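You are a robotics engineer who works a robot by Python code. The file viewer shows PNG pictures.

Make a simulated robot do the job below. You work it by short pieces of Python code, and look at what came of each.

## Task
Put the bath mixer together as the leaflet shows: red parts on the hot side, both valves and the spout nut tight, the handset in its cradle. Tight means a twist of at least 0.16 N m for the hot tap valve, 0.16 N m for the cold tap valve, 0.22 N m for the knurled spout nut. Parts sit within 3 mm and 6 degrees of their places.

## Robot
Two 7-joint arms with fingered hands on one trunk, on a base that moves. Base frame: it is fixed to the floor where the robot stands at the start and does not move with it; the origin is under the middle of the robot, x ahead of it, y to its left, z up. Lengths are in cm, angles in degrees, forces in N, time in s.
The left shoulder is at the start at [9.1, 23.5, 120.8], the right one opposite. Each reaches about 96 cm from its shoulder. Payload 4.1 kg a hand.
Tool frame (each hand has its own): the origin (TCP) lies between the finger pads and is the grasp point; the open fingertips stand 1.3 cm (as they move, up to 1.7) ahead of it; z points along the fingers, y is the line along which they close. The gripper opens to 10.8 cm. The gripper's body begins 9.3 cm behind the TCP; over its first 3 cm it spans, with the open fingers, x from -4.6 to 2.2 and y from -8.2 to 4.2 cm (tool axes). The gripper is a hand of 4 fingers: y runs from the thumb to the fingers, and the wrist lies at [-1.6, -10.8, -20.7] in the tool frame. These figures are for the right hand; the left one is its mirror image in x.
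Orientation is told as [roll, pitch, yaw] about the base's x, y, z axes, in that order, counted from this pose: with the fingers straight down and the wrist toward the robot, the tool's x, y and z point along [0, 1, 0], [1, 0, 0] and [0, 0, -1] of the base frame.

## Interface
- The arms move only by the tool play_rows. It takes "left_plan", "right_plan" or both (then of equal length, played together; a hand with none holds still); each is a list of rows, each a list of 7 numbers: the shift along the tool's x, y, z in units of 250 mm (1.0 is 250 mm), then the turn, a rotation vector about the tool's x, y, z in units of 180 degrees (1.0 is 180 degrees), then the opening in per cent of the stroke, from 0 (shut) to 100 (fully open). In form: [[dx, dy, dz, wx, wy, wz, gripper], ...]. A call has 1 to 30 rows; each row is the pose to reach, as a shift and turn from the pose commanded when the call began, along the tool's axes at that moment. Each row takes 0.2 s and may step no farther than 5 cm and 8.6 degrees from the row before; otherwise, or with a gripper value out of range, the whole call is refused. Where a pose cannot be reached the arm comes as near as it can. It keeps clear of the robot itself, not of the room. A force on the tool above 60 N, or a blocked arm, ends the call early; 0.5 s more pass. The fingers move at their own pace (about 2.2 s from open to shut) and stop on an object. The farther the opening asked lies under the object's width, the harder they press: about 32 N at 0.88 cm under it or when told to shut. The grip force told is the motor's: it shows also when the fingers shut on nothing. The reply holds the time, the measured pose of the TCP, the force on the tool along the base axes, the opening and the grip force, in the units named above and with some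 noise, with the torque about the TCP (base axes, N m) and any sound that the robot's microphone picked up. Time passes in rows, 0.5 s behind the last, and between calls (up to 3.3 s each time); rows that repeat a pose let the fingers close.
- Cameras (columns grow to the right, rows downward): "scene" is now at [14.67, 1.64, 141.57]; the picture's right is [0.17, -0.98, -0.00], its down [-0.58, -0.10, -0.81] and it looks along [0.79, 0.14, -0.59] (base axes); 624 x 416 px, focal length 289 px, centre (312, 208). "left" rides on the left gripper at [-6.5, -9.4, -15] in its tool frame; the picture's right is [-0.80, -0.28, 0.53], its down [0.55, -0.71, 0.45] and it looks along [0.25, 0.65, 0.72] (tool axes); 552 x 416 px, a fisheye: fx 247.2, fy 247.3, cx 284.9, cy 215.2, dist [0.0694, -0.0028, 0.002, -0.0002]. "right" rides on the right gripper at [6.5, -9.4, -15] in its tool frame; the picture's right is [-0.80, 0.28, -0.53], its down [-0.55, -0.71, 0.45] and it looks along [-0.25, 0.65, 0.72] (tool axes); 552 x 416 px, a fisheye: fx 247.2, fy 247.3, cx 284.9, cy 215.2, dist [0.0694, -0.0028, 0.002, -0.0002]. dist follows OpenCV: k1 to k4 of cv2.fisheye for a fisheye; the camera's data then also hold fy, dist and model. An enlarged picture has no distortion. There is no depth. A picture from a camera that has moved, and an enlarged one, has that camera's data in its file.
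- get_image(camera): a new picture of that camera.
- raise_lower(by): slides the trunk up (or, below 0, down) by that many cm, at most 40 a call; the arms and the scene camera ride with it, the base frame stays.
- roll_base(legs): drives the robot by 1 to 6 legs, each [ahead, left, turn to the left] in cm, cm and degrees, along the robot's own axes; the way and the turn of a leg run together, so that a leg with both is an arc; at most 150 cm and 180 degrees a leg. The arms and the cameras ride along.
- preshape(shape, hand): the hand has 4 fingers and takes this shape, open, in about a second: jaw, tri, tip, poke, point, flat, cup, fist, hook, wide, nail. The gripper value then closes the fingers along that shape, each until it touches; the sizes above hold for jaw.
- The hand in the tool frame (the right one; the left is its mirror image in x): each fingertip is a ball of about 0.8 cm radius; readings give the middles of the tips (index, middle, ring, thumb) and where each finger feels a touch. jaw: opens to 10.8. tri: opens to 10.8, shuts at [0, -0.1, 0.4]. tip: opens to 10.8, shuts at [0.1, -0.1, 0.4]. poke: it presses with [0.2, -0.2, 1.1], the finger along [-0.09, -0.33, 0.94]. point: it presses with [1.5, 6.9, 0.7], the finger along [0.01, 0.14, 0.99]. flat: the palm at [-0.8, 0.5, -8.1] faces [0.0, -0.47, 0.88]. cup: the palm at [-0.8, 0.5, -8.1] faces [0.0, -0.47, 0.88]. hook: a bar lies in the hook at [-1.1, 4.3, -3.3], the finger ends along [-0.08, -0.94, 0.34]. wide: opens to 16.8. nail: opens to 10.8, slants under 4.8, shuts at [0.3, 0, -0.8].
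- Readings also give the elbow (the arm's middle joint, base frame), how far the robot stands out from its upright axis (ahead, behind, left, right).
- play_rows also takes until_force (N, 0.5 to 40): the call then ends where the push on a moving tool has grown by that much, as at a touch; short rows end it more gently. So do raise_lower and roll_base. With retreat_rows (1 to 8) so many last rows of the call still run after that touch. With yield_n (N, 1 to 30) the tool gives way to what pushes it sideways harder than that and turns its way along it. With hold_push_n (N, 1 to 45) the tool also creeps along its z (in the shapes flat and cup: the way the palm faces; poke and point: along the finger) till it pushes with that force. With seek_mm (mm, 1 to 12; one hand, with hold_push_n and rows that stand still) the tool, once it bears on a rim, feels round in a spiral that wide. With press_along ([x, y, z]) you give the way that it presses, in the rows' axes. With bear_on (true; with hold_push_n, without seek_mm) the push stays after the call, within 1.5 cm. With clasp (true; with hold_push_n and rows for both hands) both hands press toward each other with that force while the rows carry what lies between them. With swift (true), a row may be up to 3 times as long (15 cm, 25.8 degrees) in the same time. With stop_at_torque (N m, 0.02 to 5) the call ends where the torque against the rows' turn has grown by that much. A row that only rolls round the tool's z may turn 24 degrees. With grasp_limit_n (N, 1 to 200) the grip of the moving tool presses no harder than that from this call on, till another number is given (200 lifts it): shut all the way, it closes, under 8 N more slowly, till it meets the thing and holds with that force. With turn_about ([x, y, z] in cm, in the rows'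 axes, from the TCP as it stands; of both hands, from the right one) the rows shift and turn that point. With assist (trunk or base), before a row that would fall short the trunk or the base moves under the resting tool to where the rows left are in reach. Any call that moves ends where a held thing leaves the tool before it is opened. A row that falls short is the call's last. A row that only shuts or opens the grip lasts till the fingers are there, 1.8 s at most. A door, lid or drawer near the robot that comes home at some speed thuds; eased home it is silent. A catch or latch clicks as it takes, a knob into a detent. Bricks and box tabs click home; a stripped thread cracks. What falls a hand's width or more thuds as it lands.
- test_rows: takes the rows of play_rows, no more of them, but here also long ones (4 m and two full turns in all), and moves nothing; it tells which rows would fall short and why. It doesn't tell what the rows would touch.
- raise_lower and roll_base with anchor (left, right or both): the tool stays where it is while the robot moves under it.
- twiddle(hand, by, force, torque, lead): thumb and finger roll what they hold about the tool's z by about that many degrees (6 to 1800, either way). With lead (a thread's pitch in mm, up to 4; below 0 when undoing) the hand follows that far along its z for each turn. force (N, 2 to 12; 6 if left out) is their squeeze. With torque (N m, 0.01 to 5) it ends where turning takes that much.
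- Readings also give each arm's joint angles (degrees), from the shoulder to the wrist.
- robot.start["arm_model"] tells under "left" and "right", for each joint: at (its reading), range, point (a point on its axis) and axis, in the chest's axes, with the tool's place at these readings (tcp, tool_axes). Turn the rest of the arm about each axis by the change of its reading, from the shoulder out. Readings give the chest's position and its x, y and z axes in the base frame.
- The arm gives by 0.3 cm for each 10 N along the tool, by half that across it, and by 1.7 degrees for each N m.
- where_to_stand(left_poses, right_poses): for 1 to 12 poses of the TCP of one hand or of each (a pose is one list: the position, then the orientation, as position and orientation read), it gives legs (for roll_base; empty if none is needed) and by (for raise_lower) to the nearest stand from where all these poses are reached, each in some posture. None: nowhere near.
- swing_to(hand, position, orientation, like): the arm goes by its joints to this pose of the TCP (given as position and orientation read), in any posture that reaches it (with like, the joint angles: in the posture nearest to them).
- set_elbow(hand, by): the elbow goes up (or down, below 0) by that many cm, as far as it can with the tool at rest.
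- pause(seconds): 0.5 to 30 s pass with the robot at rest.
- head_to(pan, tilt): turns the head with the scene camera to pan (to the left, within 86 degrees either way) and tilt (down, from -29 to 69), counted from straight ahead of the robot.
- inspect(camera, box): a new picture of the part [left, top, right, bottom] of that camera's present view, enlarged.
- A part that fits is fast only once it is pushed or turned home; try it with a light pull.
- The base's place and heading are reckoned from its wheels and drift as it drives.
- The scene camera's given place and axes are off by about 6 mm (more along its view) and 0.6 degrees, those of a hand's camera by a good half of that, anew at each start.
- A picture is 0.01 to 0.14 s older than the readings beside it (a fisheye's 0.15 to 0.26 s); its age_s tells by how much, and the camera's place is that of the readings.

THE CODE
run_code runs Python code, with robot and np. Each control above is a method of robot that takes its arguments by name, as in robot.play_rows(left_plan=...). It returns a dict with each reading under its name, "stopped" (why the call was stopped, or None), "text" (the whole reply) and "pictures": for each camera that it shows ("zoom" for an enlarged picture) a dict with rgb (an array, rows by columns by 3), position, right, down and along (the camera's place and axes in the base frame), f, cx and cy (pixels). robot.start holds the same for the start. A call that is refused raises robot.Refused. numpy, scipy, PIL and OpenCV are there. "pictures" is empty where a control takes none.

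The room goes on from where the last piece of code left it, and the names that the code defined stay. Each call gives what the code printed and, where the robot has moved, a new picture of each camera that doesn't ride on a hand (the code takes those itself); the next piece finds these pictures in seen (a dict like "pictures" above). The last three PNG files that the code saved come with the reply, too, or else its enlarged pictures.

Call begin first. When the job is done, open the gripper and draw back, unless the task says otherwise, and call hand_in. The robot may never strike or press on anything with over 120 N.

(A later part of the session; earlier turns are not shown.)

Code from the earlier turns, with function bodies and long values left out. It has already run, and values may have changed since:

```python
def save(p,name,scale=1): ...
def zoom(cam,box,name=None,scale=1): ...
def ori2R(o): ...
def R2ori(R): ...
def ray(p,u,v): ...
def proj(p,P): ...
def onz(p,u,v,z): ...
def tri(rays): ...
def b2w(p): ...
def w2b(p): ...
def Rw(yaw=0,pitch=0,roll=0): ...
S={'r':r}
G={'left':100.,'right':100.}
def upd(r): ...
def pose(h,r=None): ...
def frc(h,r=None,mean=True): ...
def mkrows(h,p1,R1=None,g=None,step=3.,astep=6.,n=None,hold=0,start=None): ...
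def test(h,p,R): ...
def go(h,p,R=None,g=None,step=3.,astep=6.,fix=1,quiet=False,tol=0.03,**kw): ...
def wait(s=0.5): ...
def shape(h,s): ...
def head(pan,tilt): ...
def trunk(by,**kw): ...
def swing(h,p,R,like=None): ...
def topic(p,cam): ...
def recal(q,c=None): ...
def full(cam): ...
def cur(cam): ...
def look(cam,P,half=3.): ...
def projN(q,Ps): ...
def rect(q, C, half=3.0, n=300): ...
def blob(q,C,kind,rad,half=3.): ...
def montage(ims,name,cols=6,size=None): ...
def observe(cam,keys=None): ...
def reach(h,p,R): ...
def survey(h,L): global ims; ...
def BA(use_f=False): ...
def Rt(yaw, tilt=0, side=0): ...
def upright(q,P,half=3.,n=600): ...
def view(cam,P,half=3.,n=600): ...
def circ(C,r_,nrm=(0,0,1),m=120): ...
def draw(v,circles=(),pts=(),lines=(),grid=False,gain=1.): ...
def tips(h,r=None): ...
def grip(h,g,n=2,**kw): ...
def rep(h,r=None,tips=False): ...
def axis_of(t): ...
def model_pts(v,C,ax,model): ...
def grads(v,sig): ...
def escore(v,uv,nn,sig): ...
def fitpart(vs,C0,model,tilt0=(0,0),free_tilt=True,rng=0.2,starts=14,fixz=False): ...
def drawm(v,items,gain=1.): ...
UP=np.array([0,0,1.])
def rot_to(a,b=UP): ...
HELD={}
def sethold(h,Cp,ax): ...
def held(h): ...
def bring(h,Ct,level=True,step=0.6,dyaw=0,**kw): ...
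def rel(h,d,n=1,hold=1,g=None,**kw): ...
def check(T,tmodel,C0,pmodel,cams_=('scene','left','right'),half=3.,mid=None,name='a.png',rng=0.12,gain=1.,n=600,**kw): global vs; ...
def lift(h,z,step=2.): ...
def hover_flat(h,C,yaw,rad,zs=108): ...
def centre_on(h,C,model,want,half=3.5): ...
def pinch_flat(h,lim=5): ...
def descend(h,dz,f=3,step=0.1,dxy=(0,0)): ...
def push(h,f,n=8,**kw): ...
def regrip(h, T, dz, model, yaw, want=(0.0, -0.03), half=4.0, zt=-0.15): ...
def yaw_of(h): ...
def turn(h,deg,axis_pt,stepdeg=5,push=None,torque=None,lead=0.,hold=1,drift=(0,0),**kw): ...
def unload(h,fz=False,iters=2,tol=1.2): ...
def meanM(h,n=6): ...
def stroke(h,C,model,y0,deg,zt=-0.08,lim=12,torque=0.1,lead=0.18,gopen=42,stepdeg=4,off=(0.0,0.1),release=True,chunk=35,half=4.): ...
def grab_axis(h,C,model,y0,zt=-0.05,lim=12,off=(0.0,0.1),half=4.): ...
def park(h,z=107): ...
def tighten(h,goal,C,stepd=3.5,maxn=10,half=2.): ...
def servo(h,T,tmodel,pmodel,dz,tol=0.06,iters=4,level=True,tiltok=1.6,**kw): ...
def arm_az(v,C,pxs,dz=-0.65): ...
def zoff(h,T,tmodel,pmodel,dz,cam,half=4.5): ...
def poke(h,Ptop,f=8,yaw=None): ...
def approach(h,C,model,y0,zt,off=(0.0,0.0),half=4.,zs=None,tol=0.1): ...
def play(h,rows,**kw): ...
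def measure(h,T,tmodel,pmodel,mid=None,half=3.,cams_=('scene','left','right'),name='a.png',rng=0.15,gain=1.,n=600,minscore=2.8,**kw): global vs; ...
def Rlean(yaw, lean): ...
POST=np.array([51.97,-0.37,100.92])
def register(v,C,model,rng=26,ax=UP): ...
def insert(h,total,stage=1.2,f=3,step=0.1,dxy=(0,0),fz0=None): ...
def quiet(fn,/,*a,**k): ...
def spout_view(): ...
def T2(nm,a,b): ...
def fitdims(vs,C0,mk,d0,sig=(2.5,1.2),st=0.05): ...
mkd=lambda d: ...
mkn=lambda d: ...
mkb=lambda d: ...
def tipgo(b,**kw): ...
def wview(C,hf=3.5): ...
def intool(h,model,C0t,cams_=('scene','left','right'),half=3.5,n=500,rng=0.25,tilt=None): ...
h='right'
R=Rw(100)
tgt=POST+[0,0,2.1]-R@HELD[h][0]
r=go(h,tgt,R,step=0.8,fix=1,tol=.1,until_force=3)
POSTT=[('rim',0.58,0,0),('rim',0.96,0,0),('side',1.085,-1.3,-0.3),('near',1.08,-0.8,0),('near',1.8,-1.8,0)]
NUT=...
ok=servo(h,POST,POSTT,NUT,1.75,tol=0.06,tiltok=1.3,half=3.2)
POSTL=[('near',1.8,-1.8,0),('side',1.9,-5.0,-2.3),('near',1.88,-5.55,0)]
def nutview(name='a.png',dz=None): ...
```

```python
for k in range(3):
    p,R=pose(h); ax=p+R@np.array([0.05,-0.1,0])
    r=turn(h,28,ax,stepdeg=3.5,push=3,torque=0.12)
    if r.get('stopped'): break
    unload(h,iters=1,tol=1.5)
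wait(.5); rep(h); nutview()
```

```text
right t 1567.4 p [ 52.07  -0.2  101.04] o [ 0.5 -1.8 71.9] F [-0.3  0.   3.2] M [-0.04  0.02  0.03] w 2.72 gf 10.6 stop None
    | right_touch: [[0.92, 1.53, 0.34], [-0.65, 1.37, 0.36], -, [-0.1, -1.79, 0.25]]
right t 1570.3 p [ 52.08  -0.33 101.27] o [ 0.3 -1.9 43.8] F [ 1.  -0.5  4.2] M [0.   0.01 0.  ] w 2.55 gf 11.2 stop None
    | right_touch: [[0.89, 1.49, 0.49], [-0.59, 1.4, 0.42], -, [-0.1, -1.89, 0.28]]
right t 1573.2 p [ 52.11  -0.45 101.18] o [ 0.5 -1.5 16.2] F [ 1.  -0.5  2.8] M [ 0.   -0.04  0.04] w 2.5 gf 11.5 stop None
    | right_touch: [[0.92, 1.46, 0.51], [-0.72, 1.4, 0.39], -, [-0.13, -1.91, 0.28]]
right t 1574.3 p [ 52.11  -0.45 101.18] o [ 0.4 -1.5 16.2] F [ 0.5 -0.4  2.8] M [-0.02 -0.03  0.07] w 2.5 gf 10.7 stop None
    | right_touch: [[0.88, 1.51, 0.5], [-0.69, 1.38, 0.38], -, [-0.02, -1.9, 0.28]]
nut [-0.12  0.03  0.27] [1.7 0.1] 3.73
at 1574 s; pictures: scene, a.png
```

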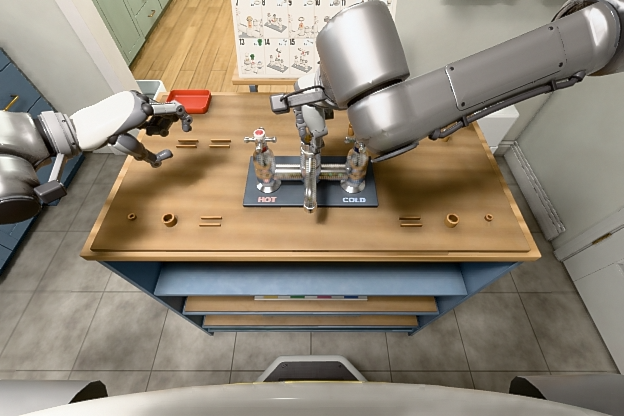

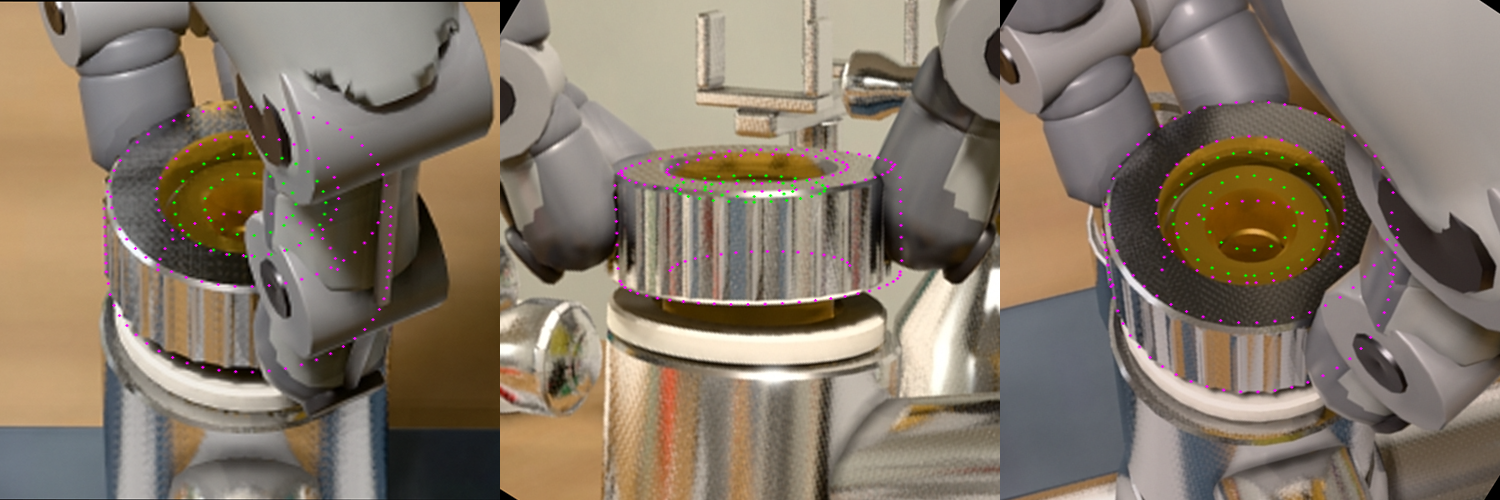

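```python
grip(h,45,n=4); wait(.5)
NZ=0.27; tot=84
def nutz():
    vs=[view(c,POST+[0,0,-0.8],3.2,500) for c in('scene','left')]
    for v in vs: register(v,POST,POSTL+POSTT[:1],rng=14)
    C1,a1,f=fitpart(vs,POST+[0,0,NZ],NUT,rng=0.12,starts=6); print('nut',(C1-POST).round(2),np.degrees(a1[:2]).round(1),round(f,2))
    return C1[2]-POST[2],[drawm(v,[(POST,UP,POSTL),(C1,a1,NUT)]) for v in vs]
ims=[]
for k in range(2):
    r,dn=stroke(h,POST+[0,0,NZ],NUT,126,112,zt=-0.2,lim=12,torque=0.1,lead=0.18,gopen=45,off=(0.05,-0.1),chunk=38)
    tot+=dn; NZ-=0.18*dn/360
    z,im=nutz(); ims+=im; print('total',tot,'NZ pred',round(NZ,2))
    if r.get('stopped'): break
montage(ims,'a.png',cols=2)
```

```text
in tool [ 0.12 -0.15 -0.13] score 4.61 world [ 51.98  -0.28 101.19]
right t 1586.0 p [ 51.95  -0.24 101.06] o [  0.2   0.2 126. ] F [1.  0.2 0.2] M [-0.01 -0.01 -0.02] w 2.53 gf 12.6 stop None
    | right_touch: [[0.8, 1.56, 0.39], [-0.7, 1.52, 0.38], -, [-0.07, -1.64, 0.32]]
   F [-0.7 -0.8 -0.1] Mz 0.03 yaw 88.7 None 
   F [ 0.3 -1.   0.7] Mz 0.06 yaw 51.1 None 
   F [-1.1 -3.  -0.6] Mz 0.07 yaw 14.1 None 
  turned 111.9
nut [ 0.02 -0.    0.24] [ 1.  -0.6] 3.95
total 195.9 NZ pred 0.21
in tool [ 0.12  0.01 -0.17] score 4.82 world [ 51.9   -0.33 101.13]
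right t 1611.2 p [ 51.83  -0.12 100.81] o [  0.3  -0.2 126.2] F [ 0.9  1.  -0.7] M [-0.02 -0.04  0.  ] w 2.65 gf 8.7 stop None
    | right_touch: [[0.76, 1.37, 0.32], [-0.73, 1.3, 0.41], -, [-0.08, -1.86, 0.31]]
   F [ 0.9  0.9 -0.3] Mz 0.03 yaw 88.9 None 
   F [ 2.5 -1.3  0.1] Mz 0.02 yaw 51.5 None 
   F [ 2.2 -3.4  0. ] Mz 0.07 yaw 14.1 None 
  turned 112.1
nut [0.03 0.01 0.19] [ 0.9 -0.5] 4.14
total 308.0 NZ pred 0.16
at 1625 s; pictures: scene, a.png
```

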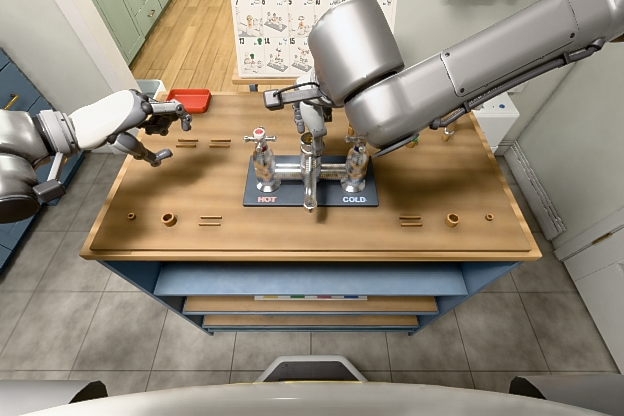

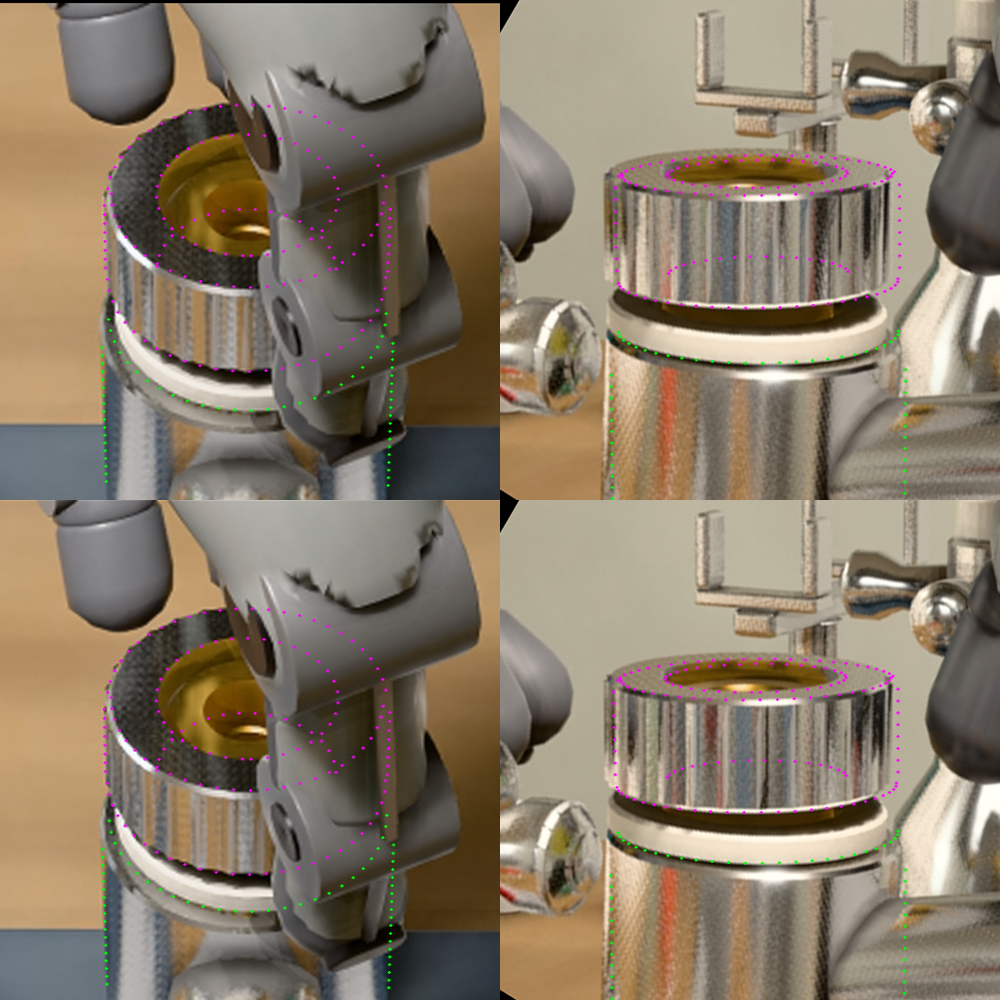

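```python
NZ=0.18; ims=[]
for k in range(4):
    r,dn=stroke(h,POST+[0,0,NZ],NUT,126,112,zt=-0.2,lim=12,torque=0.11,lead=0.18,gopen=45,off=(0.05,-0.1),chunk=38)
    tot+=dn; NZ-=0.18*dn/360
    z,im=nutz(); ims+=im[1:]; print('total',tot,'NZ pred',round(NZ,2))
    if r.get('stopped'): break
E,v,v2=spout_view(); ims.append(draw(v,pts=[E,E+[0,0,-1]]))
montage(ims,'a.png',cols=3)
```

```text
in tool [ 0.15  0.12 -0.01] score 4.68 world [ 51.89  -0.24 101.1 ]
right t 1637.5 p [ 51.81  -0.17 101.05] o [  0.    0.5 125.8] F [-0.2 -0.2  2. ] M [ 0.02  0.02 -0.02] w 2.62 gf 11.9 stop None
    | right_touch: [[0.77, 1.41, 0.55], [-0.59, 1.26, 0.42], -, [-0.08, -1.93, 0.24]]
   F [2.2 0.5 2.1] Mz 0.04 yaw 88.7 None 
   F [ 1.9  0.3 -0.4] Mz 0.02 yaw 51.4 None 
   F [ 1.7 -3.1  0.4] Mz 0.03 yaw 13.9 None 
  turned 111.9
nut [0.06 0.01 0.13] [ 0.7 -0.7] 3.92
total 419.9 NZ pred 0.12
in tool [0.12 0.12 0.07] score 4.93 world [ 51.86  -0.37 101.04]
right t 1659.6 p [ 51.88  -0.14 101.01] o [  0.1  -0.2 126. ] F [0.5 0.7 0.3] M [ 0.    0.01 -0.02] w 2.86 gf 11.6 stop None
    | right_touch: [[0.74, 1.51, 0.39], [-0.59, 1.59, 0.36], -, [-0.13, -1.86, 0.25]]
   F [ 2.6 -0.7  0. ] Mz 0.03 yaw 88.8 None 
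   F [ 0.  -0.4  0.2] Mz 0.01 yaw 51.3 None 
   F [ 2.6 -0.2 -0.6] Mz 0.06 yaw 14.1 None 
  turned 111.9
nut [ 0.12 -0.    0.11] [-0.4  0.6] 3.73
total 531.8 NZ pred 0.07
in tool [ 0.15  0.01 -0.1 ] score 4.7 world [ 51.85  -0.3  100.99]
right t 1683.6 p [ 51.96  -0.17 100.92] o [ -0.2   0.  125.8] F [ 0.5  0.5 -0.1] M [-0.03 -0.08 -0.02] w 2.85 gf 12.3 stop None
    | right_touch: [[0.87, 1.45, 0.38], [-0.69, 1.39, 0.44], -, [-0.09, -1.77, 0.28]]
   F [4.6 0.5 0.7] Mz 0.0 yaw 88.8 None 
   F [ 1.6 -2.5  0.5] Mz 0.04 yaw 51.3 None 
   F [-1.2 -4.9  2.1] Mz 0.06 yaw 14.3 None 
  turned 111.5
nut [0.02 0.01 0.05] [0.4 0.4] 4.22
total 643.3 NZ pred 0.01
in tool [ 0.06  0.06 -0.2 ] score 4.64 world [ 51.84  -0.28 100.93]
right t 1708.1 p [ 51.82  -0.12 100.75] o [  0.1   0.1 126. ] F [-0.   1.1  0.1] M [0.06 0.02 0.  ] w 2.77 gf 8.6 stop None
    | right_touch: [[0.71, 1.41, 0.56], [-0.66, 1.37, 0.45], -, [-0.09, -1.91, 0.29]]
   F [3.  0.4 0.4] Mz 0.06 yaw 88.8 None 
   F [ 2.3 -0.7  0.4] Mz 0.03 yaw 51.3 None 
   F [ 1.3 -0.8  0.1] Mz 0.03 yaw 14.2 None 
  turned 111.8
nut [ 0.    0.02 -0.05] [-0.3  0.4] 4.3
total 755.0999999999999 NZ pred -0.04
at 1722 s; pictures: scene, a.png
```

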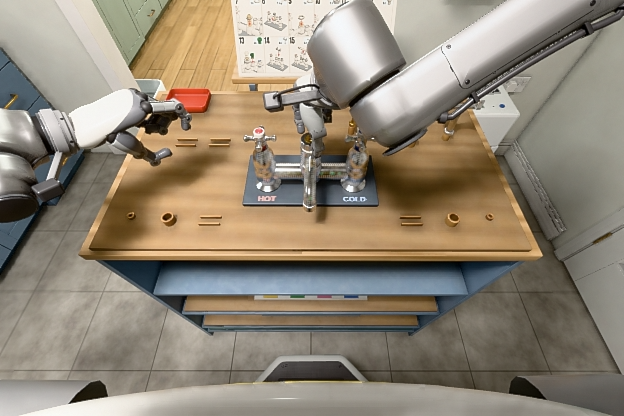

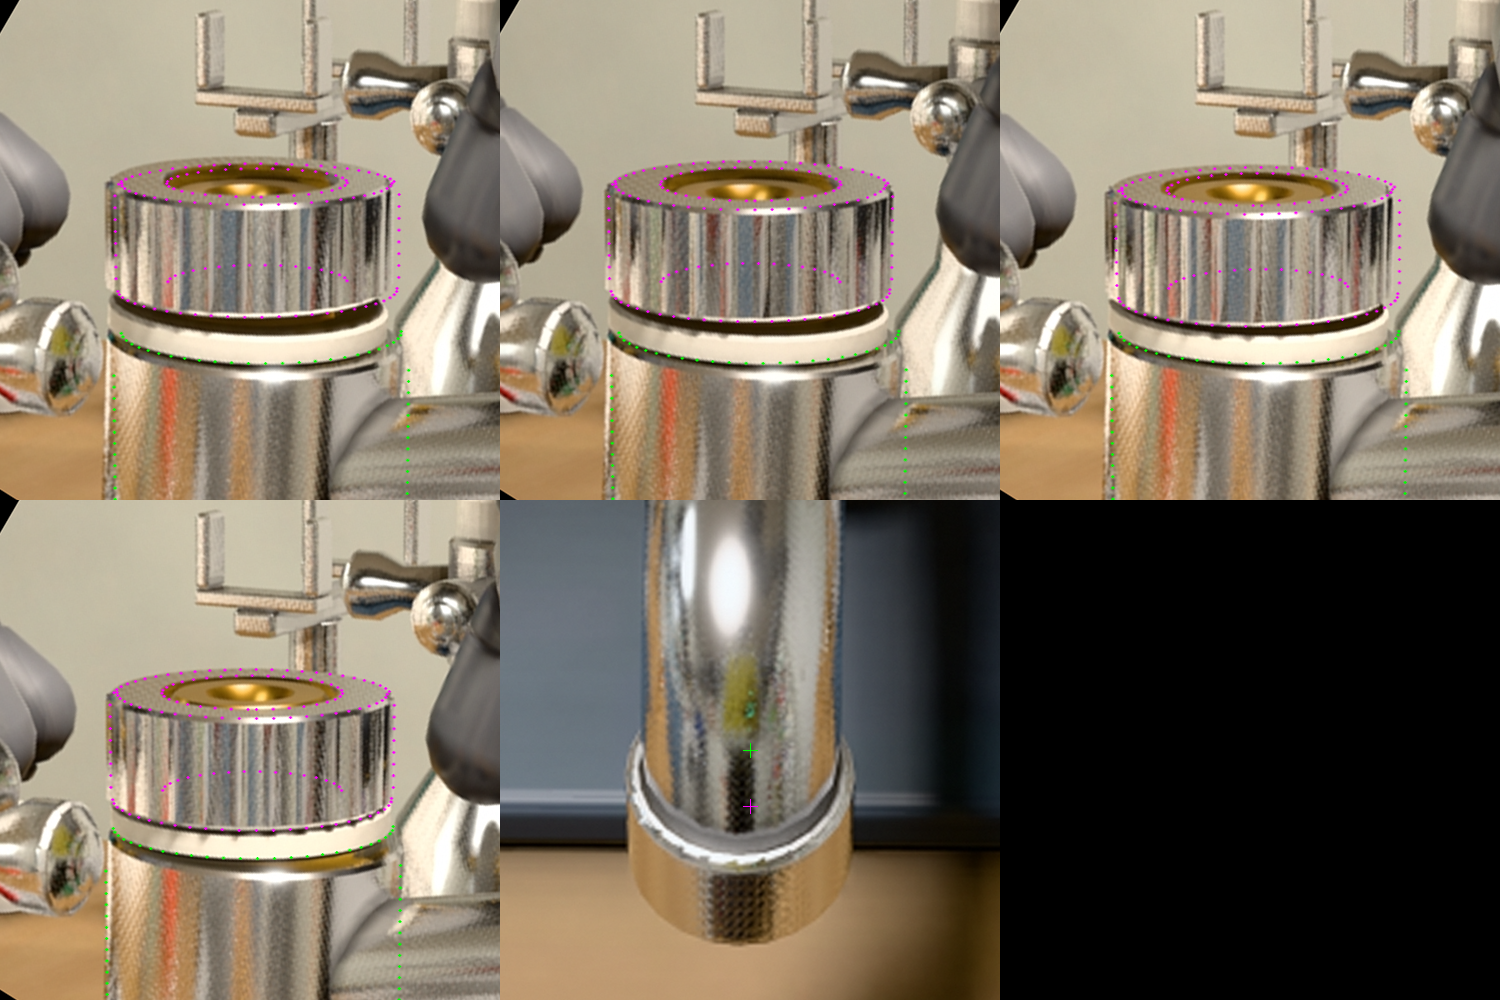

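```python
OUT=[('side',1.13,-1.0,-0.2),('near',1.13,-1.2,0),('near',1.08,0,0)]
EO=POST+np.array([-10.6*np.cos(np.radians(1)),10.6*np.sin(np.radians(1)),-4.3])
v=view('scene',EO,3.,400); C1,a1,f=fitpart([v],EO+[0,0.1,-0.9],OUT,free_tilt=False,fixz=True,rng=0.4); print(C1-EO,f); EO1=C1.copy()
def outlet():
    global EO1
    v=view('scene',EO,3.,400); C1,a1,f=fitpart([v],EO1,OUT,free_tilt=False,fixz=True,rng=0.4,starts=6); EO1=C1
    print('   outlet dY',round(C1[1]-EO[1],2),'deg',round(np.degrees((C1[1]-EO[1])/10.6),1),'score',round(f,1)); return C1[1]-EO[1],drawm(v,[(C1,UP,OUT)])
NZ=-0.05
im=grab_axis(h,POST+[0,0,NZ],NUT,126,zt=-0.2,lim=14,off=(0.05,-0.1)); ims=[]
for i in range(6):
    p,R=pose(h); r=turn(h,18,p+R@np.array([0.05,-0.1,0]),stepdeg=3,lead=0.18,torque=0.12); tot+=18
    dy,im=outlet(); ims.append(im)
    if r.get('stopped') or abs(dy)>0.35: break
    unload(h,iters=1,tol=2)
montage(ims,'a.png',cols=3)
```

```text
[ 0.173  0.11  -0.9  ] 5.406142110308205
in tool [ 0.04 -0.01  0.11] score 4.75 world [ 51.99  -0.25 100.87]
in tool [ 0.17  0.08 -0.05] score 4.76 world [ 51.93  -0.26 100.87]
right t 1733.5 p [ 51.85  -0.09 101.03] o [  0.4   0.  125.8] F [0.9 0.5 0.3] M [-0.01 -0.03 -0.04] w 2.82 gf 9.5 stop None
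    | right_touch: [[0.8, 1.47, 0.42], [-0.57, 1.37, 0.34], -, [-0.18, -1.87, 0.27]]
right t 1735.4 p [ 51.88  -0.05 100.75] o [  0.2   0.2 108.1] F [3.4 1.1 0.5] M [0.02 0.04 0.05] w 2.83 gf 13.9 stop None
    | right_touch: [[0.79, 1.44, 0.39], [-0.71, 1.27, 0.38], -, [-0.06, -1.96, 0.24]]
   outlet dY 0.15 deg 0.8 score 5.1
right t 1738.8 p [ 52.09  -0.13 100.89] o [ 0.1 -0.1 89.9] F [5.  1.4 0.4] M [ 0.01 -0.    0.05] w 2.81 gf 14.3 stop None
    | right_touch: [[0.92, 1.37, 0.42], [-0.56, 1.25, 0.4], -, [-0.11, -1.98, 0.3]]
   outlet dY 0.17 deg 0.9 score 5.1
right t 1742.2 p [ 52.    -0.08 100.87] o [-0.1  0.1 72. ] F [ 2.7 -0.4  1.2] M [ 0.05 -0.01  0.04] w 2.75 gf 13.6 stop None
    | right_touch: [[0.91, 1.39, 0.38], [-0.72, 1.32, 0.4], -, [-0.03, -1.93, 0.16]]
   outlet dY 0.17 deg 0.9 score 5.1
right t 1745.6 p [ 52.24  -0.23 100.96] o [-0.2  0.2 54.1] F [-0.8 -1.5  0.8] M [-0.    0.05  0.04] w 2.76 gf 13.7 stop None
    | right_touch: [[0.86, 1.41, 0.4], [-0.67, 1.28, 0.38], -, [-0.1, -1.94, 0.34]]
   outlet dY 0.18 deg 1.0 score 5.1
right t 1748.1 p [ 52.03  -0.31 100.7 ] o [-0.1  0.1 36. ] F [ 3.3 -3.3 -0.4] M [-0.   -0.03  0.05] w 2.81 gf 14.1 stop None
    | right_touch: [[0.87, 1.39, 0.37], [-0.7, 1.27, 0.39], -, [-0.11, -1.87, 0.2]]
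   outlet dY 0.22 deg 1.2 score 5.0
right t 1751.5 p [ 52.31  -0.44 100.73] o [-0.1  0.  17.8] F [-0.3 -2.4  0.4] M [-0.03  0.05  0.04] w 2.81 gf 13.6 stop None
    | right_touch: [[0.92, 1.48, 0.37], [-0.58, 1.28, 0.45], -, [-0.09, -1.88, 0.28]]
   outlet dY 0.23 deg 1.3 score 5.1
at 1753 s; pictures: scene, a.png
```

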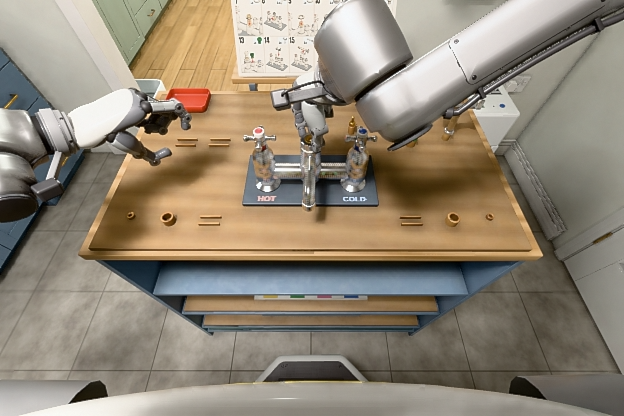

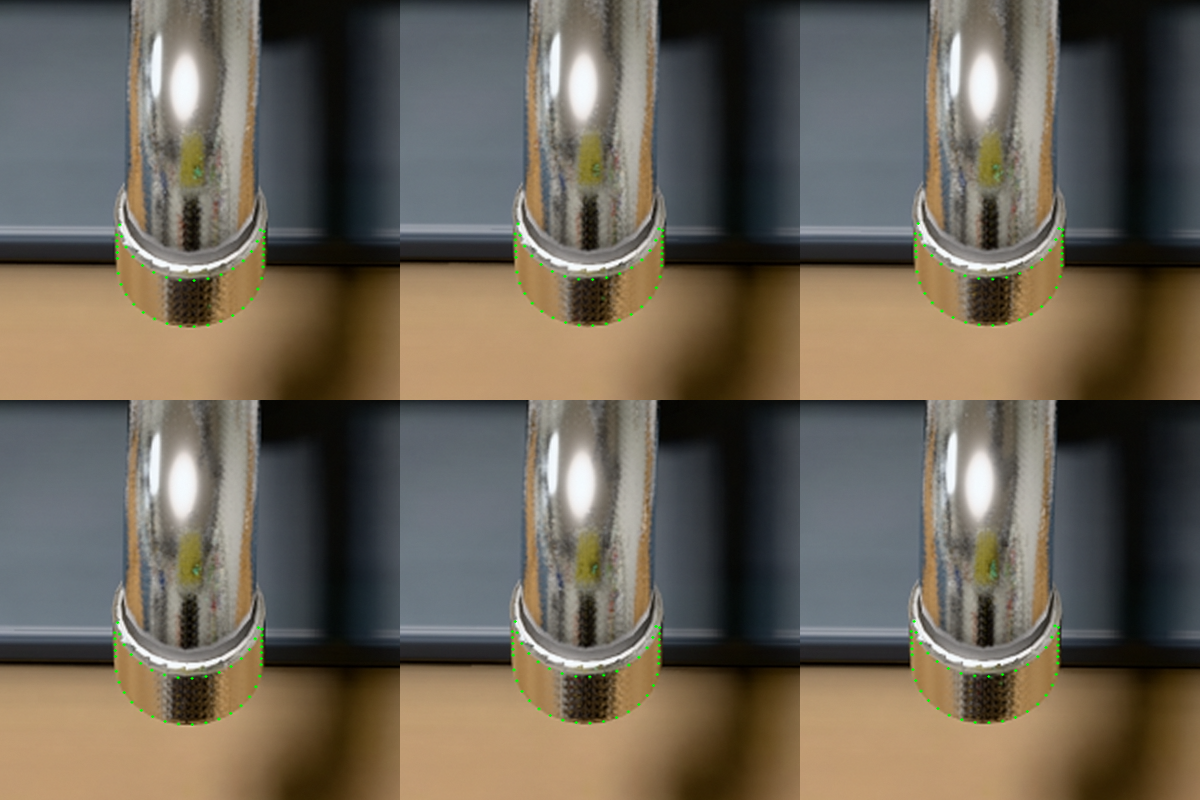

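```python
def stepstroke(y0=126,n=6,lim=14,tq=0.12,dmax=0.45):
    global tot,NZ
    grip(h,45,n=4); wait(.5)
    z,im0=nutz()
    im=grab_axis(h,POST+[0,0,NZ],NUT,y0,zt=-0.2,lim=lim,off=(0.05,-0.1)); ims=[im0[1]]
    for i in range(n):
        p,R=pose(h); y=yaw_of(h); r=quiet(turn,h,18,p+R@np.array([0.05,-0.1,0]),stepdeg=3,lead=0.18,torque=tq); d=y-yaw_of(h); tot+=d; NZ-=0.18*d/360
        print(round(yaw_of(h),1),frc(h).round(1),r[h+'_moment'],r.get('stopped'))
        dy,im=outlet()
        if r.get('stopped') or abs(dy)>dmax or r[h+'_moment'][2]>tq: break
        unload(h,iters=1,tol=2)
    ims.append(im); ims.append(view('left',POST+[0,0,-0.8],3.2,500)['rgb']); montage(ims,'a.png',cols=3,size=(500,500)); print('total',tot,NZ); return r
NZ=-0.1
r=stepstroke()
```

```text
nut [-0.    0.05 -0.03] [-0.2  0.6] 4.3
in tool [ 0.07  0.06 -0.18] score 4.85 world [ 51.93  -0.29 100.82]
in tool [ 0.18 -0.08 -0.18] score 4.71 world [ 51.86  -0.34 100.82]
right t 1770.4 p [ 51.88  -0.23 100.66] o [ -0.1   0.  126.2] F [-0.1  0.5 -0.1] M [-0.01  0.   -0.02] w 2.82 gf 14.1 stop None
    | right_touch: [[0.94, 1.58, 0.3], [-0.81, 1.39, 0.39], -, [-0.01, -1.8, 0.15]]
107.8 [ 2.1 -0.6 -0.5] [-0.02, 0.0, 0.03] None
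   outlet dY 0.29 deg 1.6 score 4.8
89.9 [-0.   0.4  2.3] [-0.03, 0.01, 0.03] None
   outlet dY 0.34 deg 1.8 score 5.0
71.9 [ 4.  -1.5  1.4] [0.01, 0.03, 0.01] None
   outlet dY 0.34 deg 1.8 score 4.9
53.9 [-2.6 -0.1  1.6] [-0.01, 0.06, 0.05] None
   outlet dY 0.34 deg 1.8 score 4.8
36.0 [ 1.2 -0.5  2.3] [0.04, -0.01, 0.04] None
   outlet dY 0.45 deg 2.4 score 4.7
18.0 [-1.2 -2.4 -0.2] [0.04, -0.01, 0.06] None
   outlet dY 0.49 deg 2.6 score 4.6
total 971.3999999999999 -0.15415
at 1786 s; pictures: scene, a.png
```

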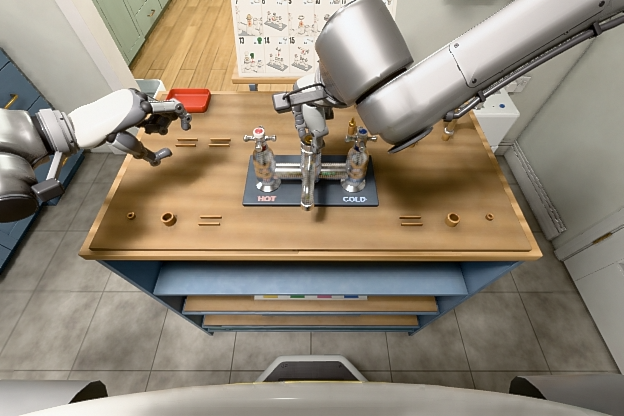

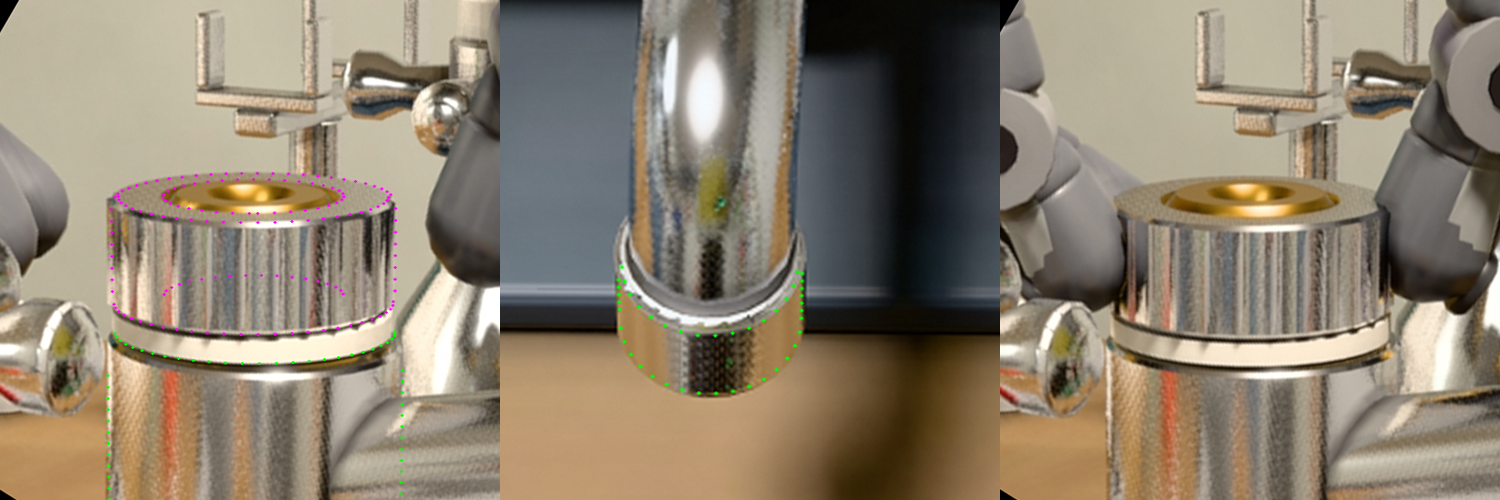

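```python
grip(h,45,n=4); wait(.5)
print({k:v for k,v in S['r'].items() if 'chest' in k})
shape('left','poke'); grip('left',0,n=2); rep('left',tips=True); tL=np.array(S['r']['left_fingertips'][0])
# spout centre line
vs=[view(c,np.array([44,0.2,97.]),5,600) for c in ('scene','left')]
montage([draw(v,pts=[np.array([44,0.2,97.3]),np.array([42.5,0.25,97.0]),EO1]) for v in vs],'a.png')
for yw,tl in [(-70,35),(-80,35),(-90,35),(-80,50),(-90,50),(-70,25)]:
    RL=Rt(yw,tl); print(yw,tl,test('left',np.array([43,1.6,97.])-RL@tL,RL).split('\n')[0][:160])
```

```text
{'chest position': [24.36, -1.12, 117.22], 'chest axes': [[0.9869, 0.1611, -0.0032], [-0.1611, 0.9869, -0.0013], [0.003, 0.0018, 1.0]]}
left t 1791.3 p [ 51.81  22.91 100.68] o [ -0.1 -35.  -50.2] F [-0.1  0.  -0.1] M [0.01 0.02 0.  ] w 0.0 gf 0.1 stop None
    tips [[-0.25, 0.04, 0.38], [0.93, -0.41, -5.0], [2.65, -0.84, -5.92], [-0.62, -0.51, -4.49]] q [7.1, 80.2, -17.0, 140.8, 62.8, -19.6, 13.9]
-70 35 every row is in reach
-80 35 every row is in reach
-90 35 every row is in reach
-80 50 every row is in reach
-90 50 every row is in reach
-70 25 every row is in reach
at 1791 s; pictures: scene, a.png
```

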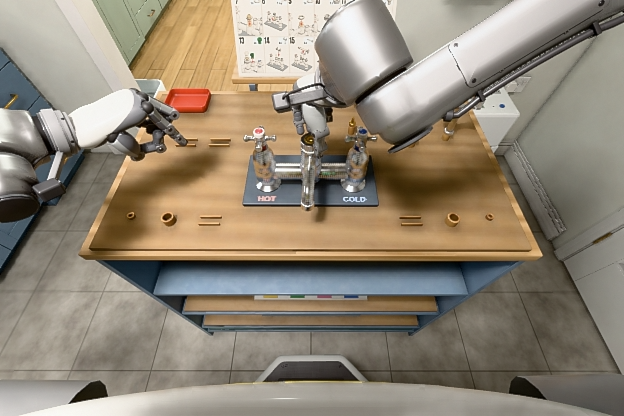

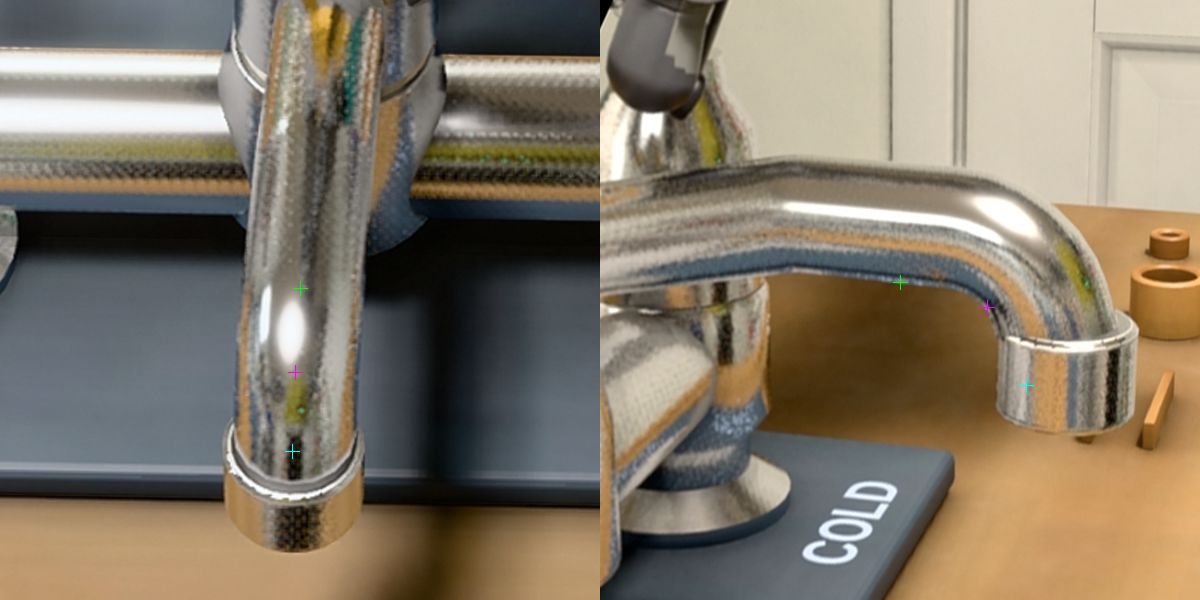

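```python
RL=Rt(-80,45)
tipgo([44,21,101],fix=0,quiet=True,step=2)
r=tipgo([43,4,98.1],fix=1,tol=0.1,step=1.5,until_force=3,quiet=True); assert not r.get('stopped')
r=tipgo([43,2.3,98.1],fix=0,step=0.3,until_force=2.5); wait(.5); ims=[]
for i in range(8):
    dy,im=outlet(); print(tips('left')[0],frc('left').round(1))
    if dy<0.02: break
    rel('left',[0,-min(0.2,max(0.1,dy*0.6)),0],until_force=4); wait(.5)
montage([im,view('left',np.array([43,0,98.]),4,400)['rgb'],view('scene',np.array([46,3,100.]),9,400)['rgb']],'a.png',cols=3)
```

```text
left t 1802.8 p [43.09  2.56 98.53] o [  0.1 -45.  -80.1] F [ 1.2  0.5 -0.3] M [0. 0. 0.] w 0.0 gf 0.1 stop None
   outlet dY 0.45 deg 2.5 score 5.5
[42.896  2.224 98.299] [-0.3 -0.1  0.1]
   outlet dY 0.44 deg 2.4 score 5.5
[42.919  2.058 98.099] [-0.2 -0.   0.2]
   outlet dY 0.21 deg 1.1 score 5.5
[42.852  1.836 98.239] [-0.1 -0.   0.7]
   outlet dY 0.05 deg 0.3 score 5.2
[42.92   1.754 98.239] [-0.2 -0.2  0.1]
   outlet dY 0.02 deg 0.1 score 5.2
[42.766  1.678 98.249] [ 0.1 -0.  -0.1]
at 1808 s; pictures: scene, a.png
```

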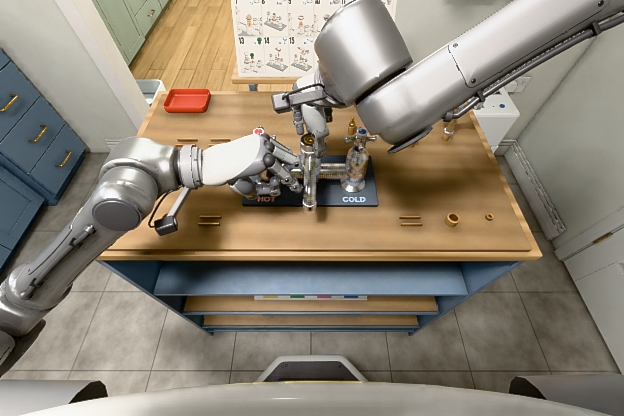

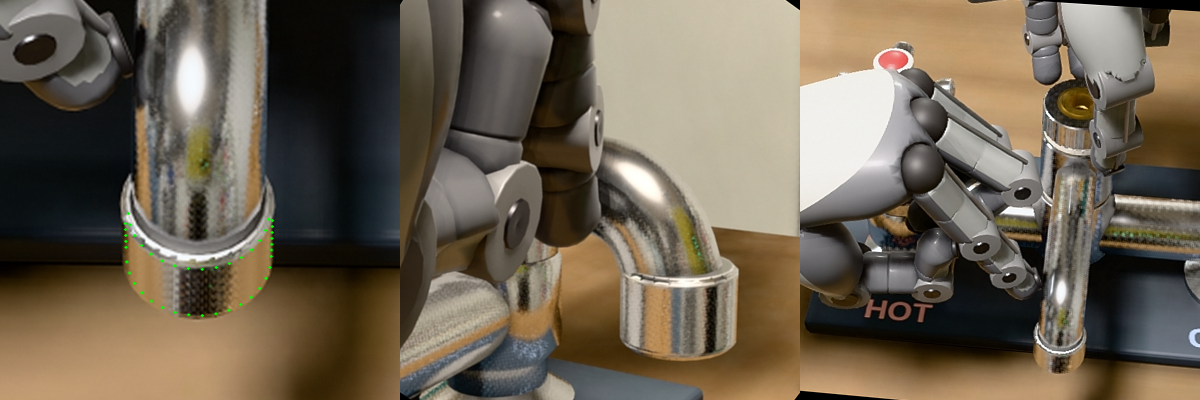

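```python
def stepstroke(y0=88,n=4,lim=14,tq=0.12,dmax=0.45):
    global tot,NZ
    if G[h]<40: grip(h,45,n=4); wait(.5)
    im0=grab_axis(h,POST+[0,0,NZ],NUT,y0,zt=-0.2,lim=lim,off=(0.05,-0.1)); ims=[im0]; stop=False
    for i in range(n):
        p,R=pose(h); y=yaw_of(h); r=quiet(turn,h,18,p+R@np.array([0.05,-0.1,0]),stepdeg=3,lead=0.18,torque=tq); d=y-yaw_of(h); tot+=d; NZ-=0.18*d/360
        print(round(yaw_of(h),1),frc(h).round(1),r[h+'_moment'],'left F',frc('left').round(1),r.get('stopped'))
        dy,im=outlet()
        if r.get('stopped') or abs(dy)>dmax or r[h+'_moment'][2]>tq: stop=True; break
        unload(h,iters=1,tol=2)
    ims.append(im); ims.append(view('scene',POST+[0,0,-0.8],3.2,500)['rgb']); montage(ims,'a.png',cols=3,size=(500,500)); print('total',tot,NZ); return stop
for k in range(2):
    if stepstroke(): break
```

```text
in tool [ 0.26 -0.1  -0.22] score 4.63 world [ 51.76  -0.38 100.77]
in tool [-0.09  0.07 -0.28] score 4.54 world [ 51.97  -0.23 100.77]
right t 1821.0 p [ 51.93  -0.14 100.52] o [ 0.  -0.2 87.9] F [-0.8  2.   0.2] M [0.08 0.03 0.01] w 2.55 gf 9.5 stop None
    | right_touch: [[0.78, 1.49, 0.48], [-0.71, 1.32, 0.37], -, [0.0, -1.88, 0.32]]
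69.9 [ 2.3 -0.5  0.5] [0.0, -0.03, 0.01] left F [-0.3 -0.7 -0.9] None
   outlet dY -0.04 deg -0.2 score 5.0
52.4 [ 1.7 -2.6  0. ] [-0.01, -0.02, 0.03] left F [-0.3 -0.1 -0.3] None
   outlet dY -0.06 deg -0.3 score 5.0
34.1 [-0.6 -3.1  0.4] [0.01, -0.02, 0.1] left F [-0.6  0.1  0.1] None
   outlet dY 0.06 deg 0.3 score 5.0
16.4 [-0.3 -2.9  0.7] [-0.03, 0.01, 0.22] left F [-1.2  1.6  0. ] None
   outlet dY 0.01 deg 0.1 score 5.4
total 1043.0 -0.18995
at 1834 s; pictures: scene, a.png
```

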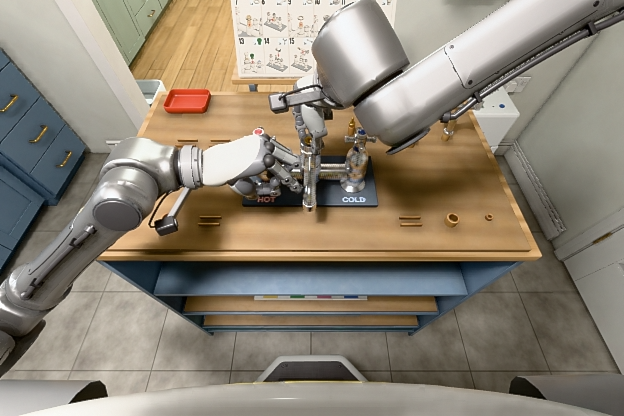

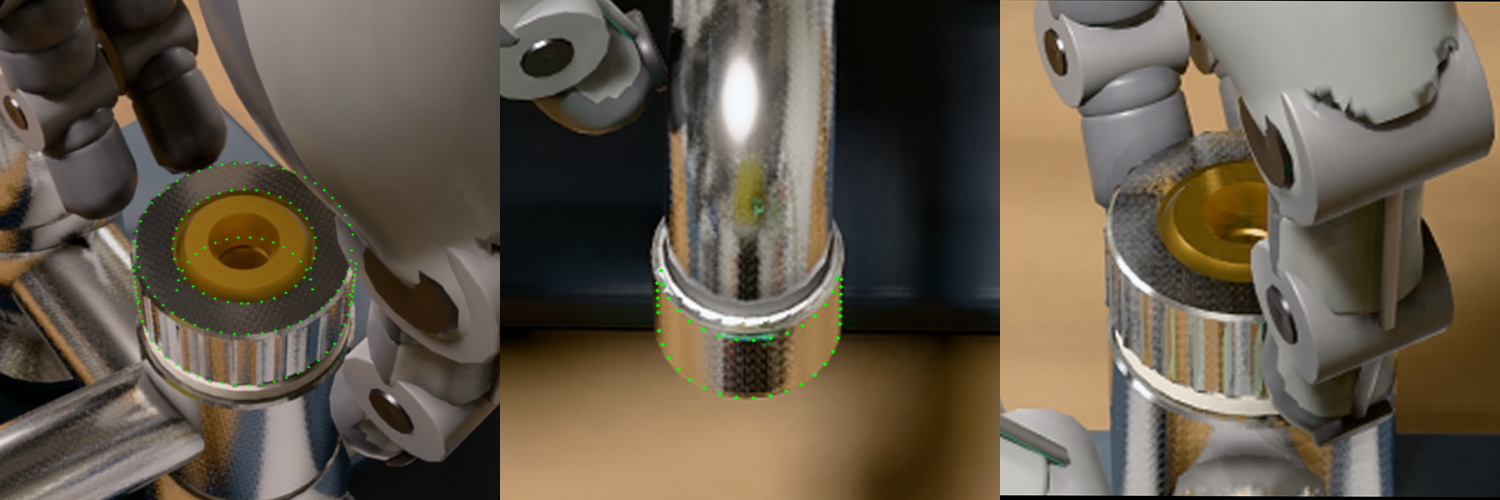

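```python
wait(2); print('held  : left F',frc('left').round(2),S['r']['left_moment'],'right M',meanM(h,6).round(3))
grip(h,45,n=4); wait(2); print('open  : left F',frc('left').round(2),S['r']['left_moment'],'right M',meanM(h,6).round(3)); outlet()
im=grab_axis(h,POST+[0,0,-0.19],NUT,86,zt=-0.25,lim=14,off=(0.05,-0.1))
grip(h,0,n=4,grasp_limit_n=25); unload(h); wait(1.5); rep(h); print(meanM(h,6).round(3))
def tight2(goal,stepd=4,maxn=10):
    ims=[view('right',POST+[0,0,-0.8],2.6,330)['rgb']]
    for i in range(maxn):
        p,R=pose(h); r=quiet(turn,h,stepd,p+R@np.array([0.05,-0.1,0]),stepdeg=1.3); M=meanM(h,6); wait(1.5)
        extra=[l for l in r['text'].split('\n') if 'heard' in l.lower()]
        print(yaw_of(h).round(1),M.round(3),frc(h).round(1),S['r'][h+'_grip_force'],'left',frc('left').round(1),extra)
        ims.append(view('scene',POST+[0,0,-0.8],2.6,330)['rgb'])
        if M[2]>goal or extra: break
        if np.linalg.norm(frc(h)[:2])>3.5: unload(h,iters=1)
    dy,im=outlet(); montage(ims+[im],'a.png',cols=4,size=(330,330))
tight2(0.29)
```

```text
held  : left F [-0.17  2.21  0.1 ] [0.04, 0.01, 0.02] right M [ 0.017 -0.018  0.173]
open  : left F [-0.31  1.44 -0.09] [0.03, 0.0, -0.01] right M [ 0.016 -0.003  0.002]
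   outlet dY -0.02 deg -0.1 score 5.0
in tool [ 0.16 -0.08 -0.11] score 4.62 world [ 51.86  -0.28 100.73]
in tool [ 0.04  0.03 -0.2 ] score 4.4 world [ 51.88  -0.18 100.73]
right t 1861.3 p [ 51.89  -0.18 100.54] o [ 0.  -0.3 86. ] F [2.2 0.8 0.9] M [0.   0.   0.02] w 2.78 gf 14.1 stop None
    | left_touch: [[-0.47, 0.66, 1.18], -, -, -]
    | right_touch: [[0.74, 1.43, 0.38], [-0.8, 1.41, 0.38], -, [-0.05, -1.83, 0.39]]
right t 1866.2 p [ 51.95  -0.2  100.53] o [ 0.  -0.4 86. ] F [1.4 0.5 0.3] M [ 0.02  0.06 -0.02] w 2.31 gf 25.4 stop None
    | left_touch: [[-0.46, 0.62, 1.13], -, -, -]
    | right_touch: [[0.88, 1.32, 0.37], [-0.81, 1.38, 0.42], -, [-0.11, -1.91, 0.29]]
[0.029 0.014 0.063]
82.5 [0.027 0.029 0.138] [-1.7  1.2  0.1] 24.9 left [-0.1  2.6 -0.1] []
78.4 [0.068 0.002 0.195] [-1.7  3.3 -0.1] 24.9 left [ 0.3  1.5 -0.1] []
74.4 [0.036 0.004 0.215] [-2.6  2.8 -0.2] 24.8 left [0.1 2.4 0.1] []
70.3 [-0.01   0.002  0.18 ] [0.4 1.9 0.2] 25.5 left [ 0.4  1.5 -0.2] []
66.5 [0.03  0.007 0.267] [-0.6  3.2 -0.2] 25.1 left [-0.4  1.6 -0.1] []
62.4 [0.021 0.005 0.283] [-1.   2.7  0.3] 25.0 left [-0.2  2.2 -0.2] []
58.7 [ 0.037 -0.001  0.282] [-0.2  3.  -0.3] 24.7 left [-0.5  1.9 -0.2] []
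54.6 [ 0.014 -0.007  0.303] [-0.1  2.7 -0.1] 25.0 left [-0.1  2.3  0.3] []
   outlet dY -0.29 deg -1.6 score 4.8
at 1921 s; pictures: scene, a.png
```

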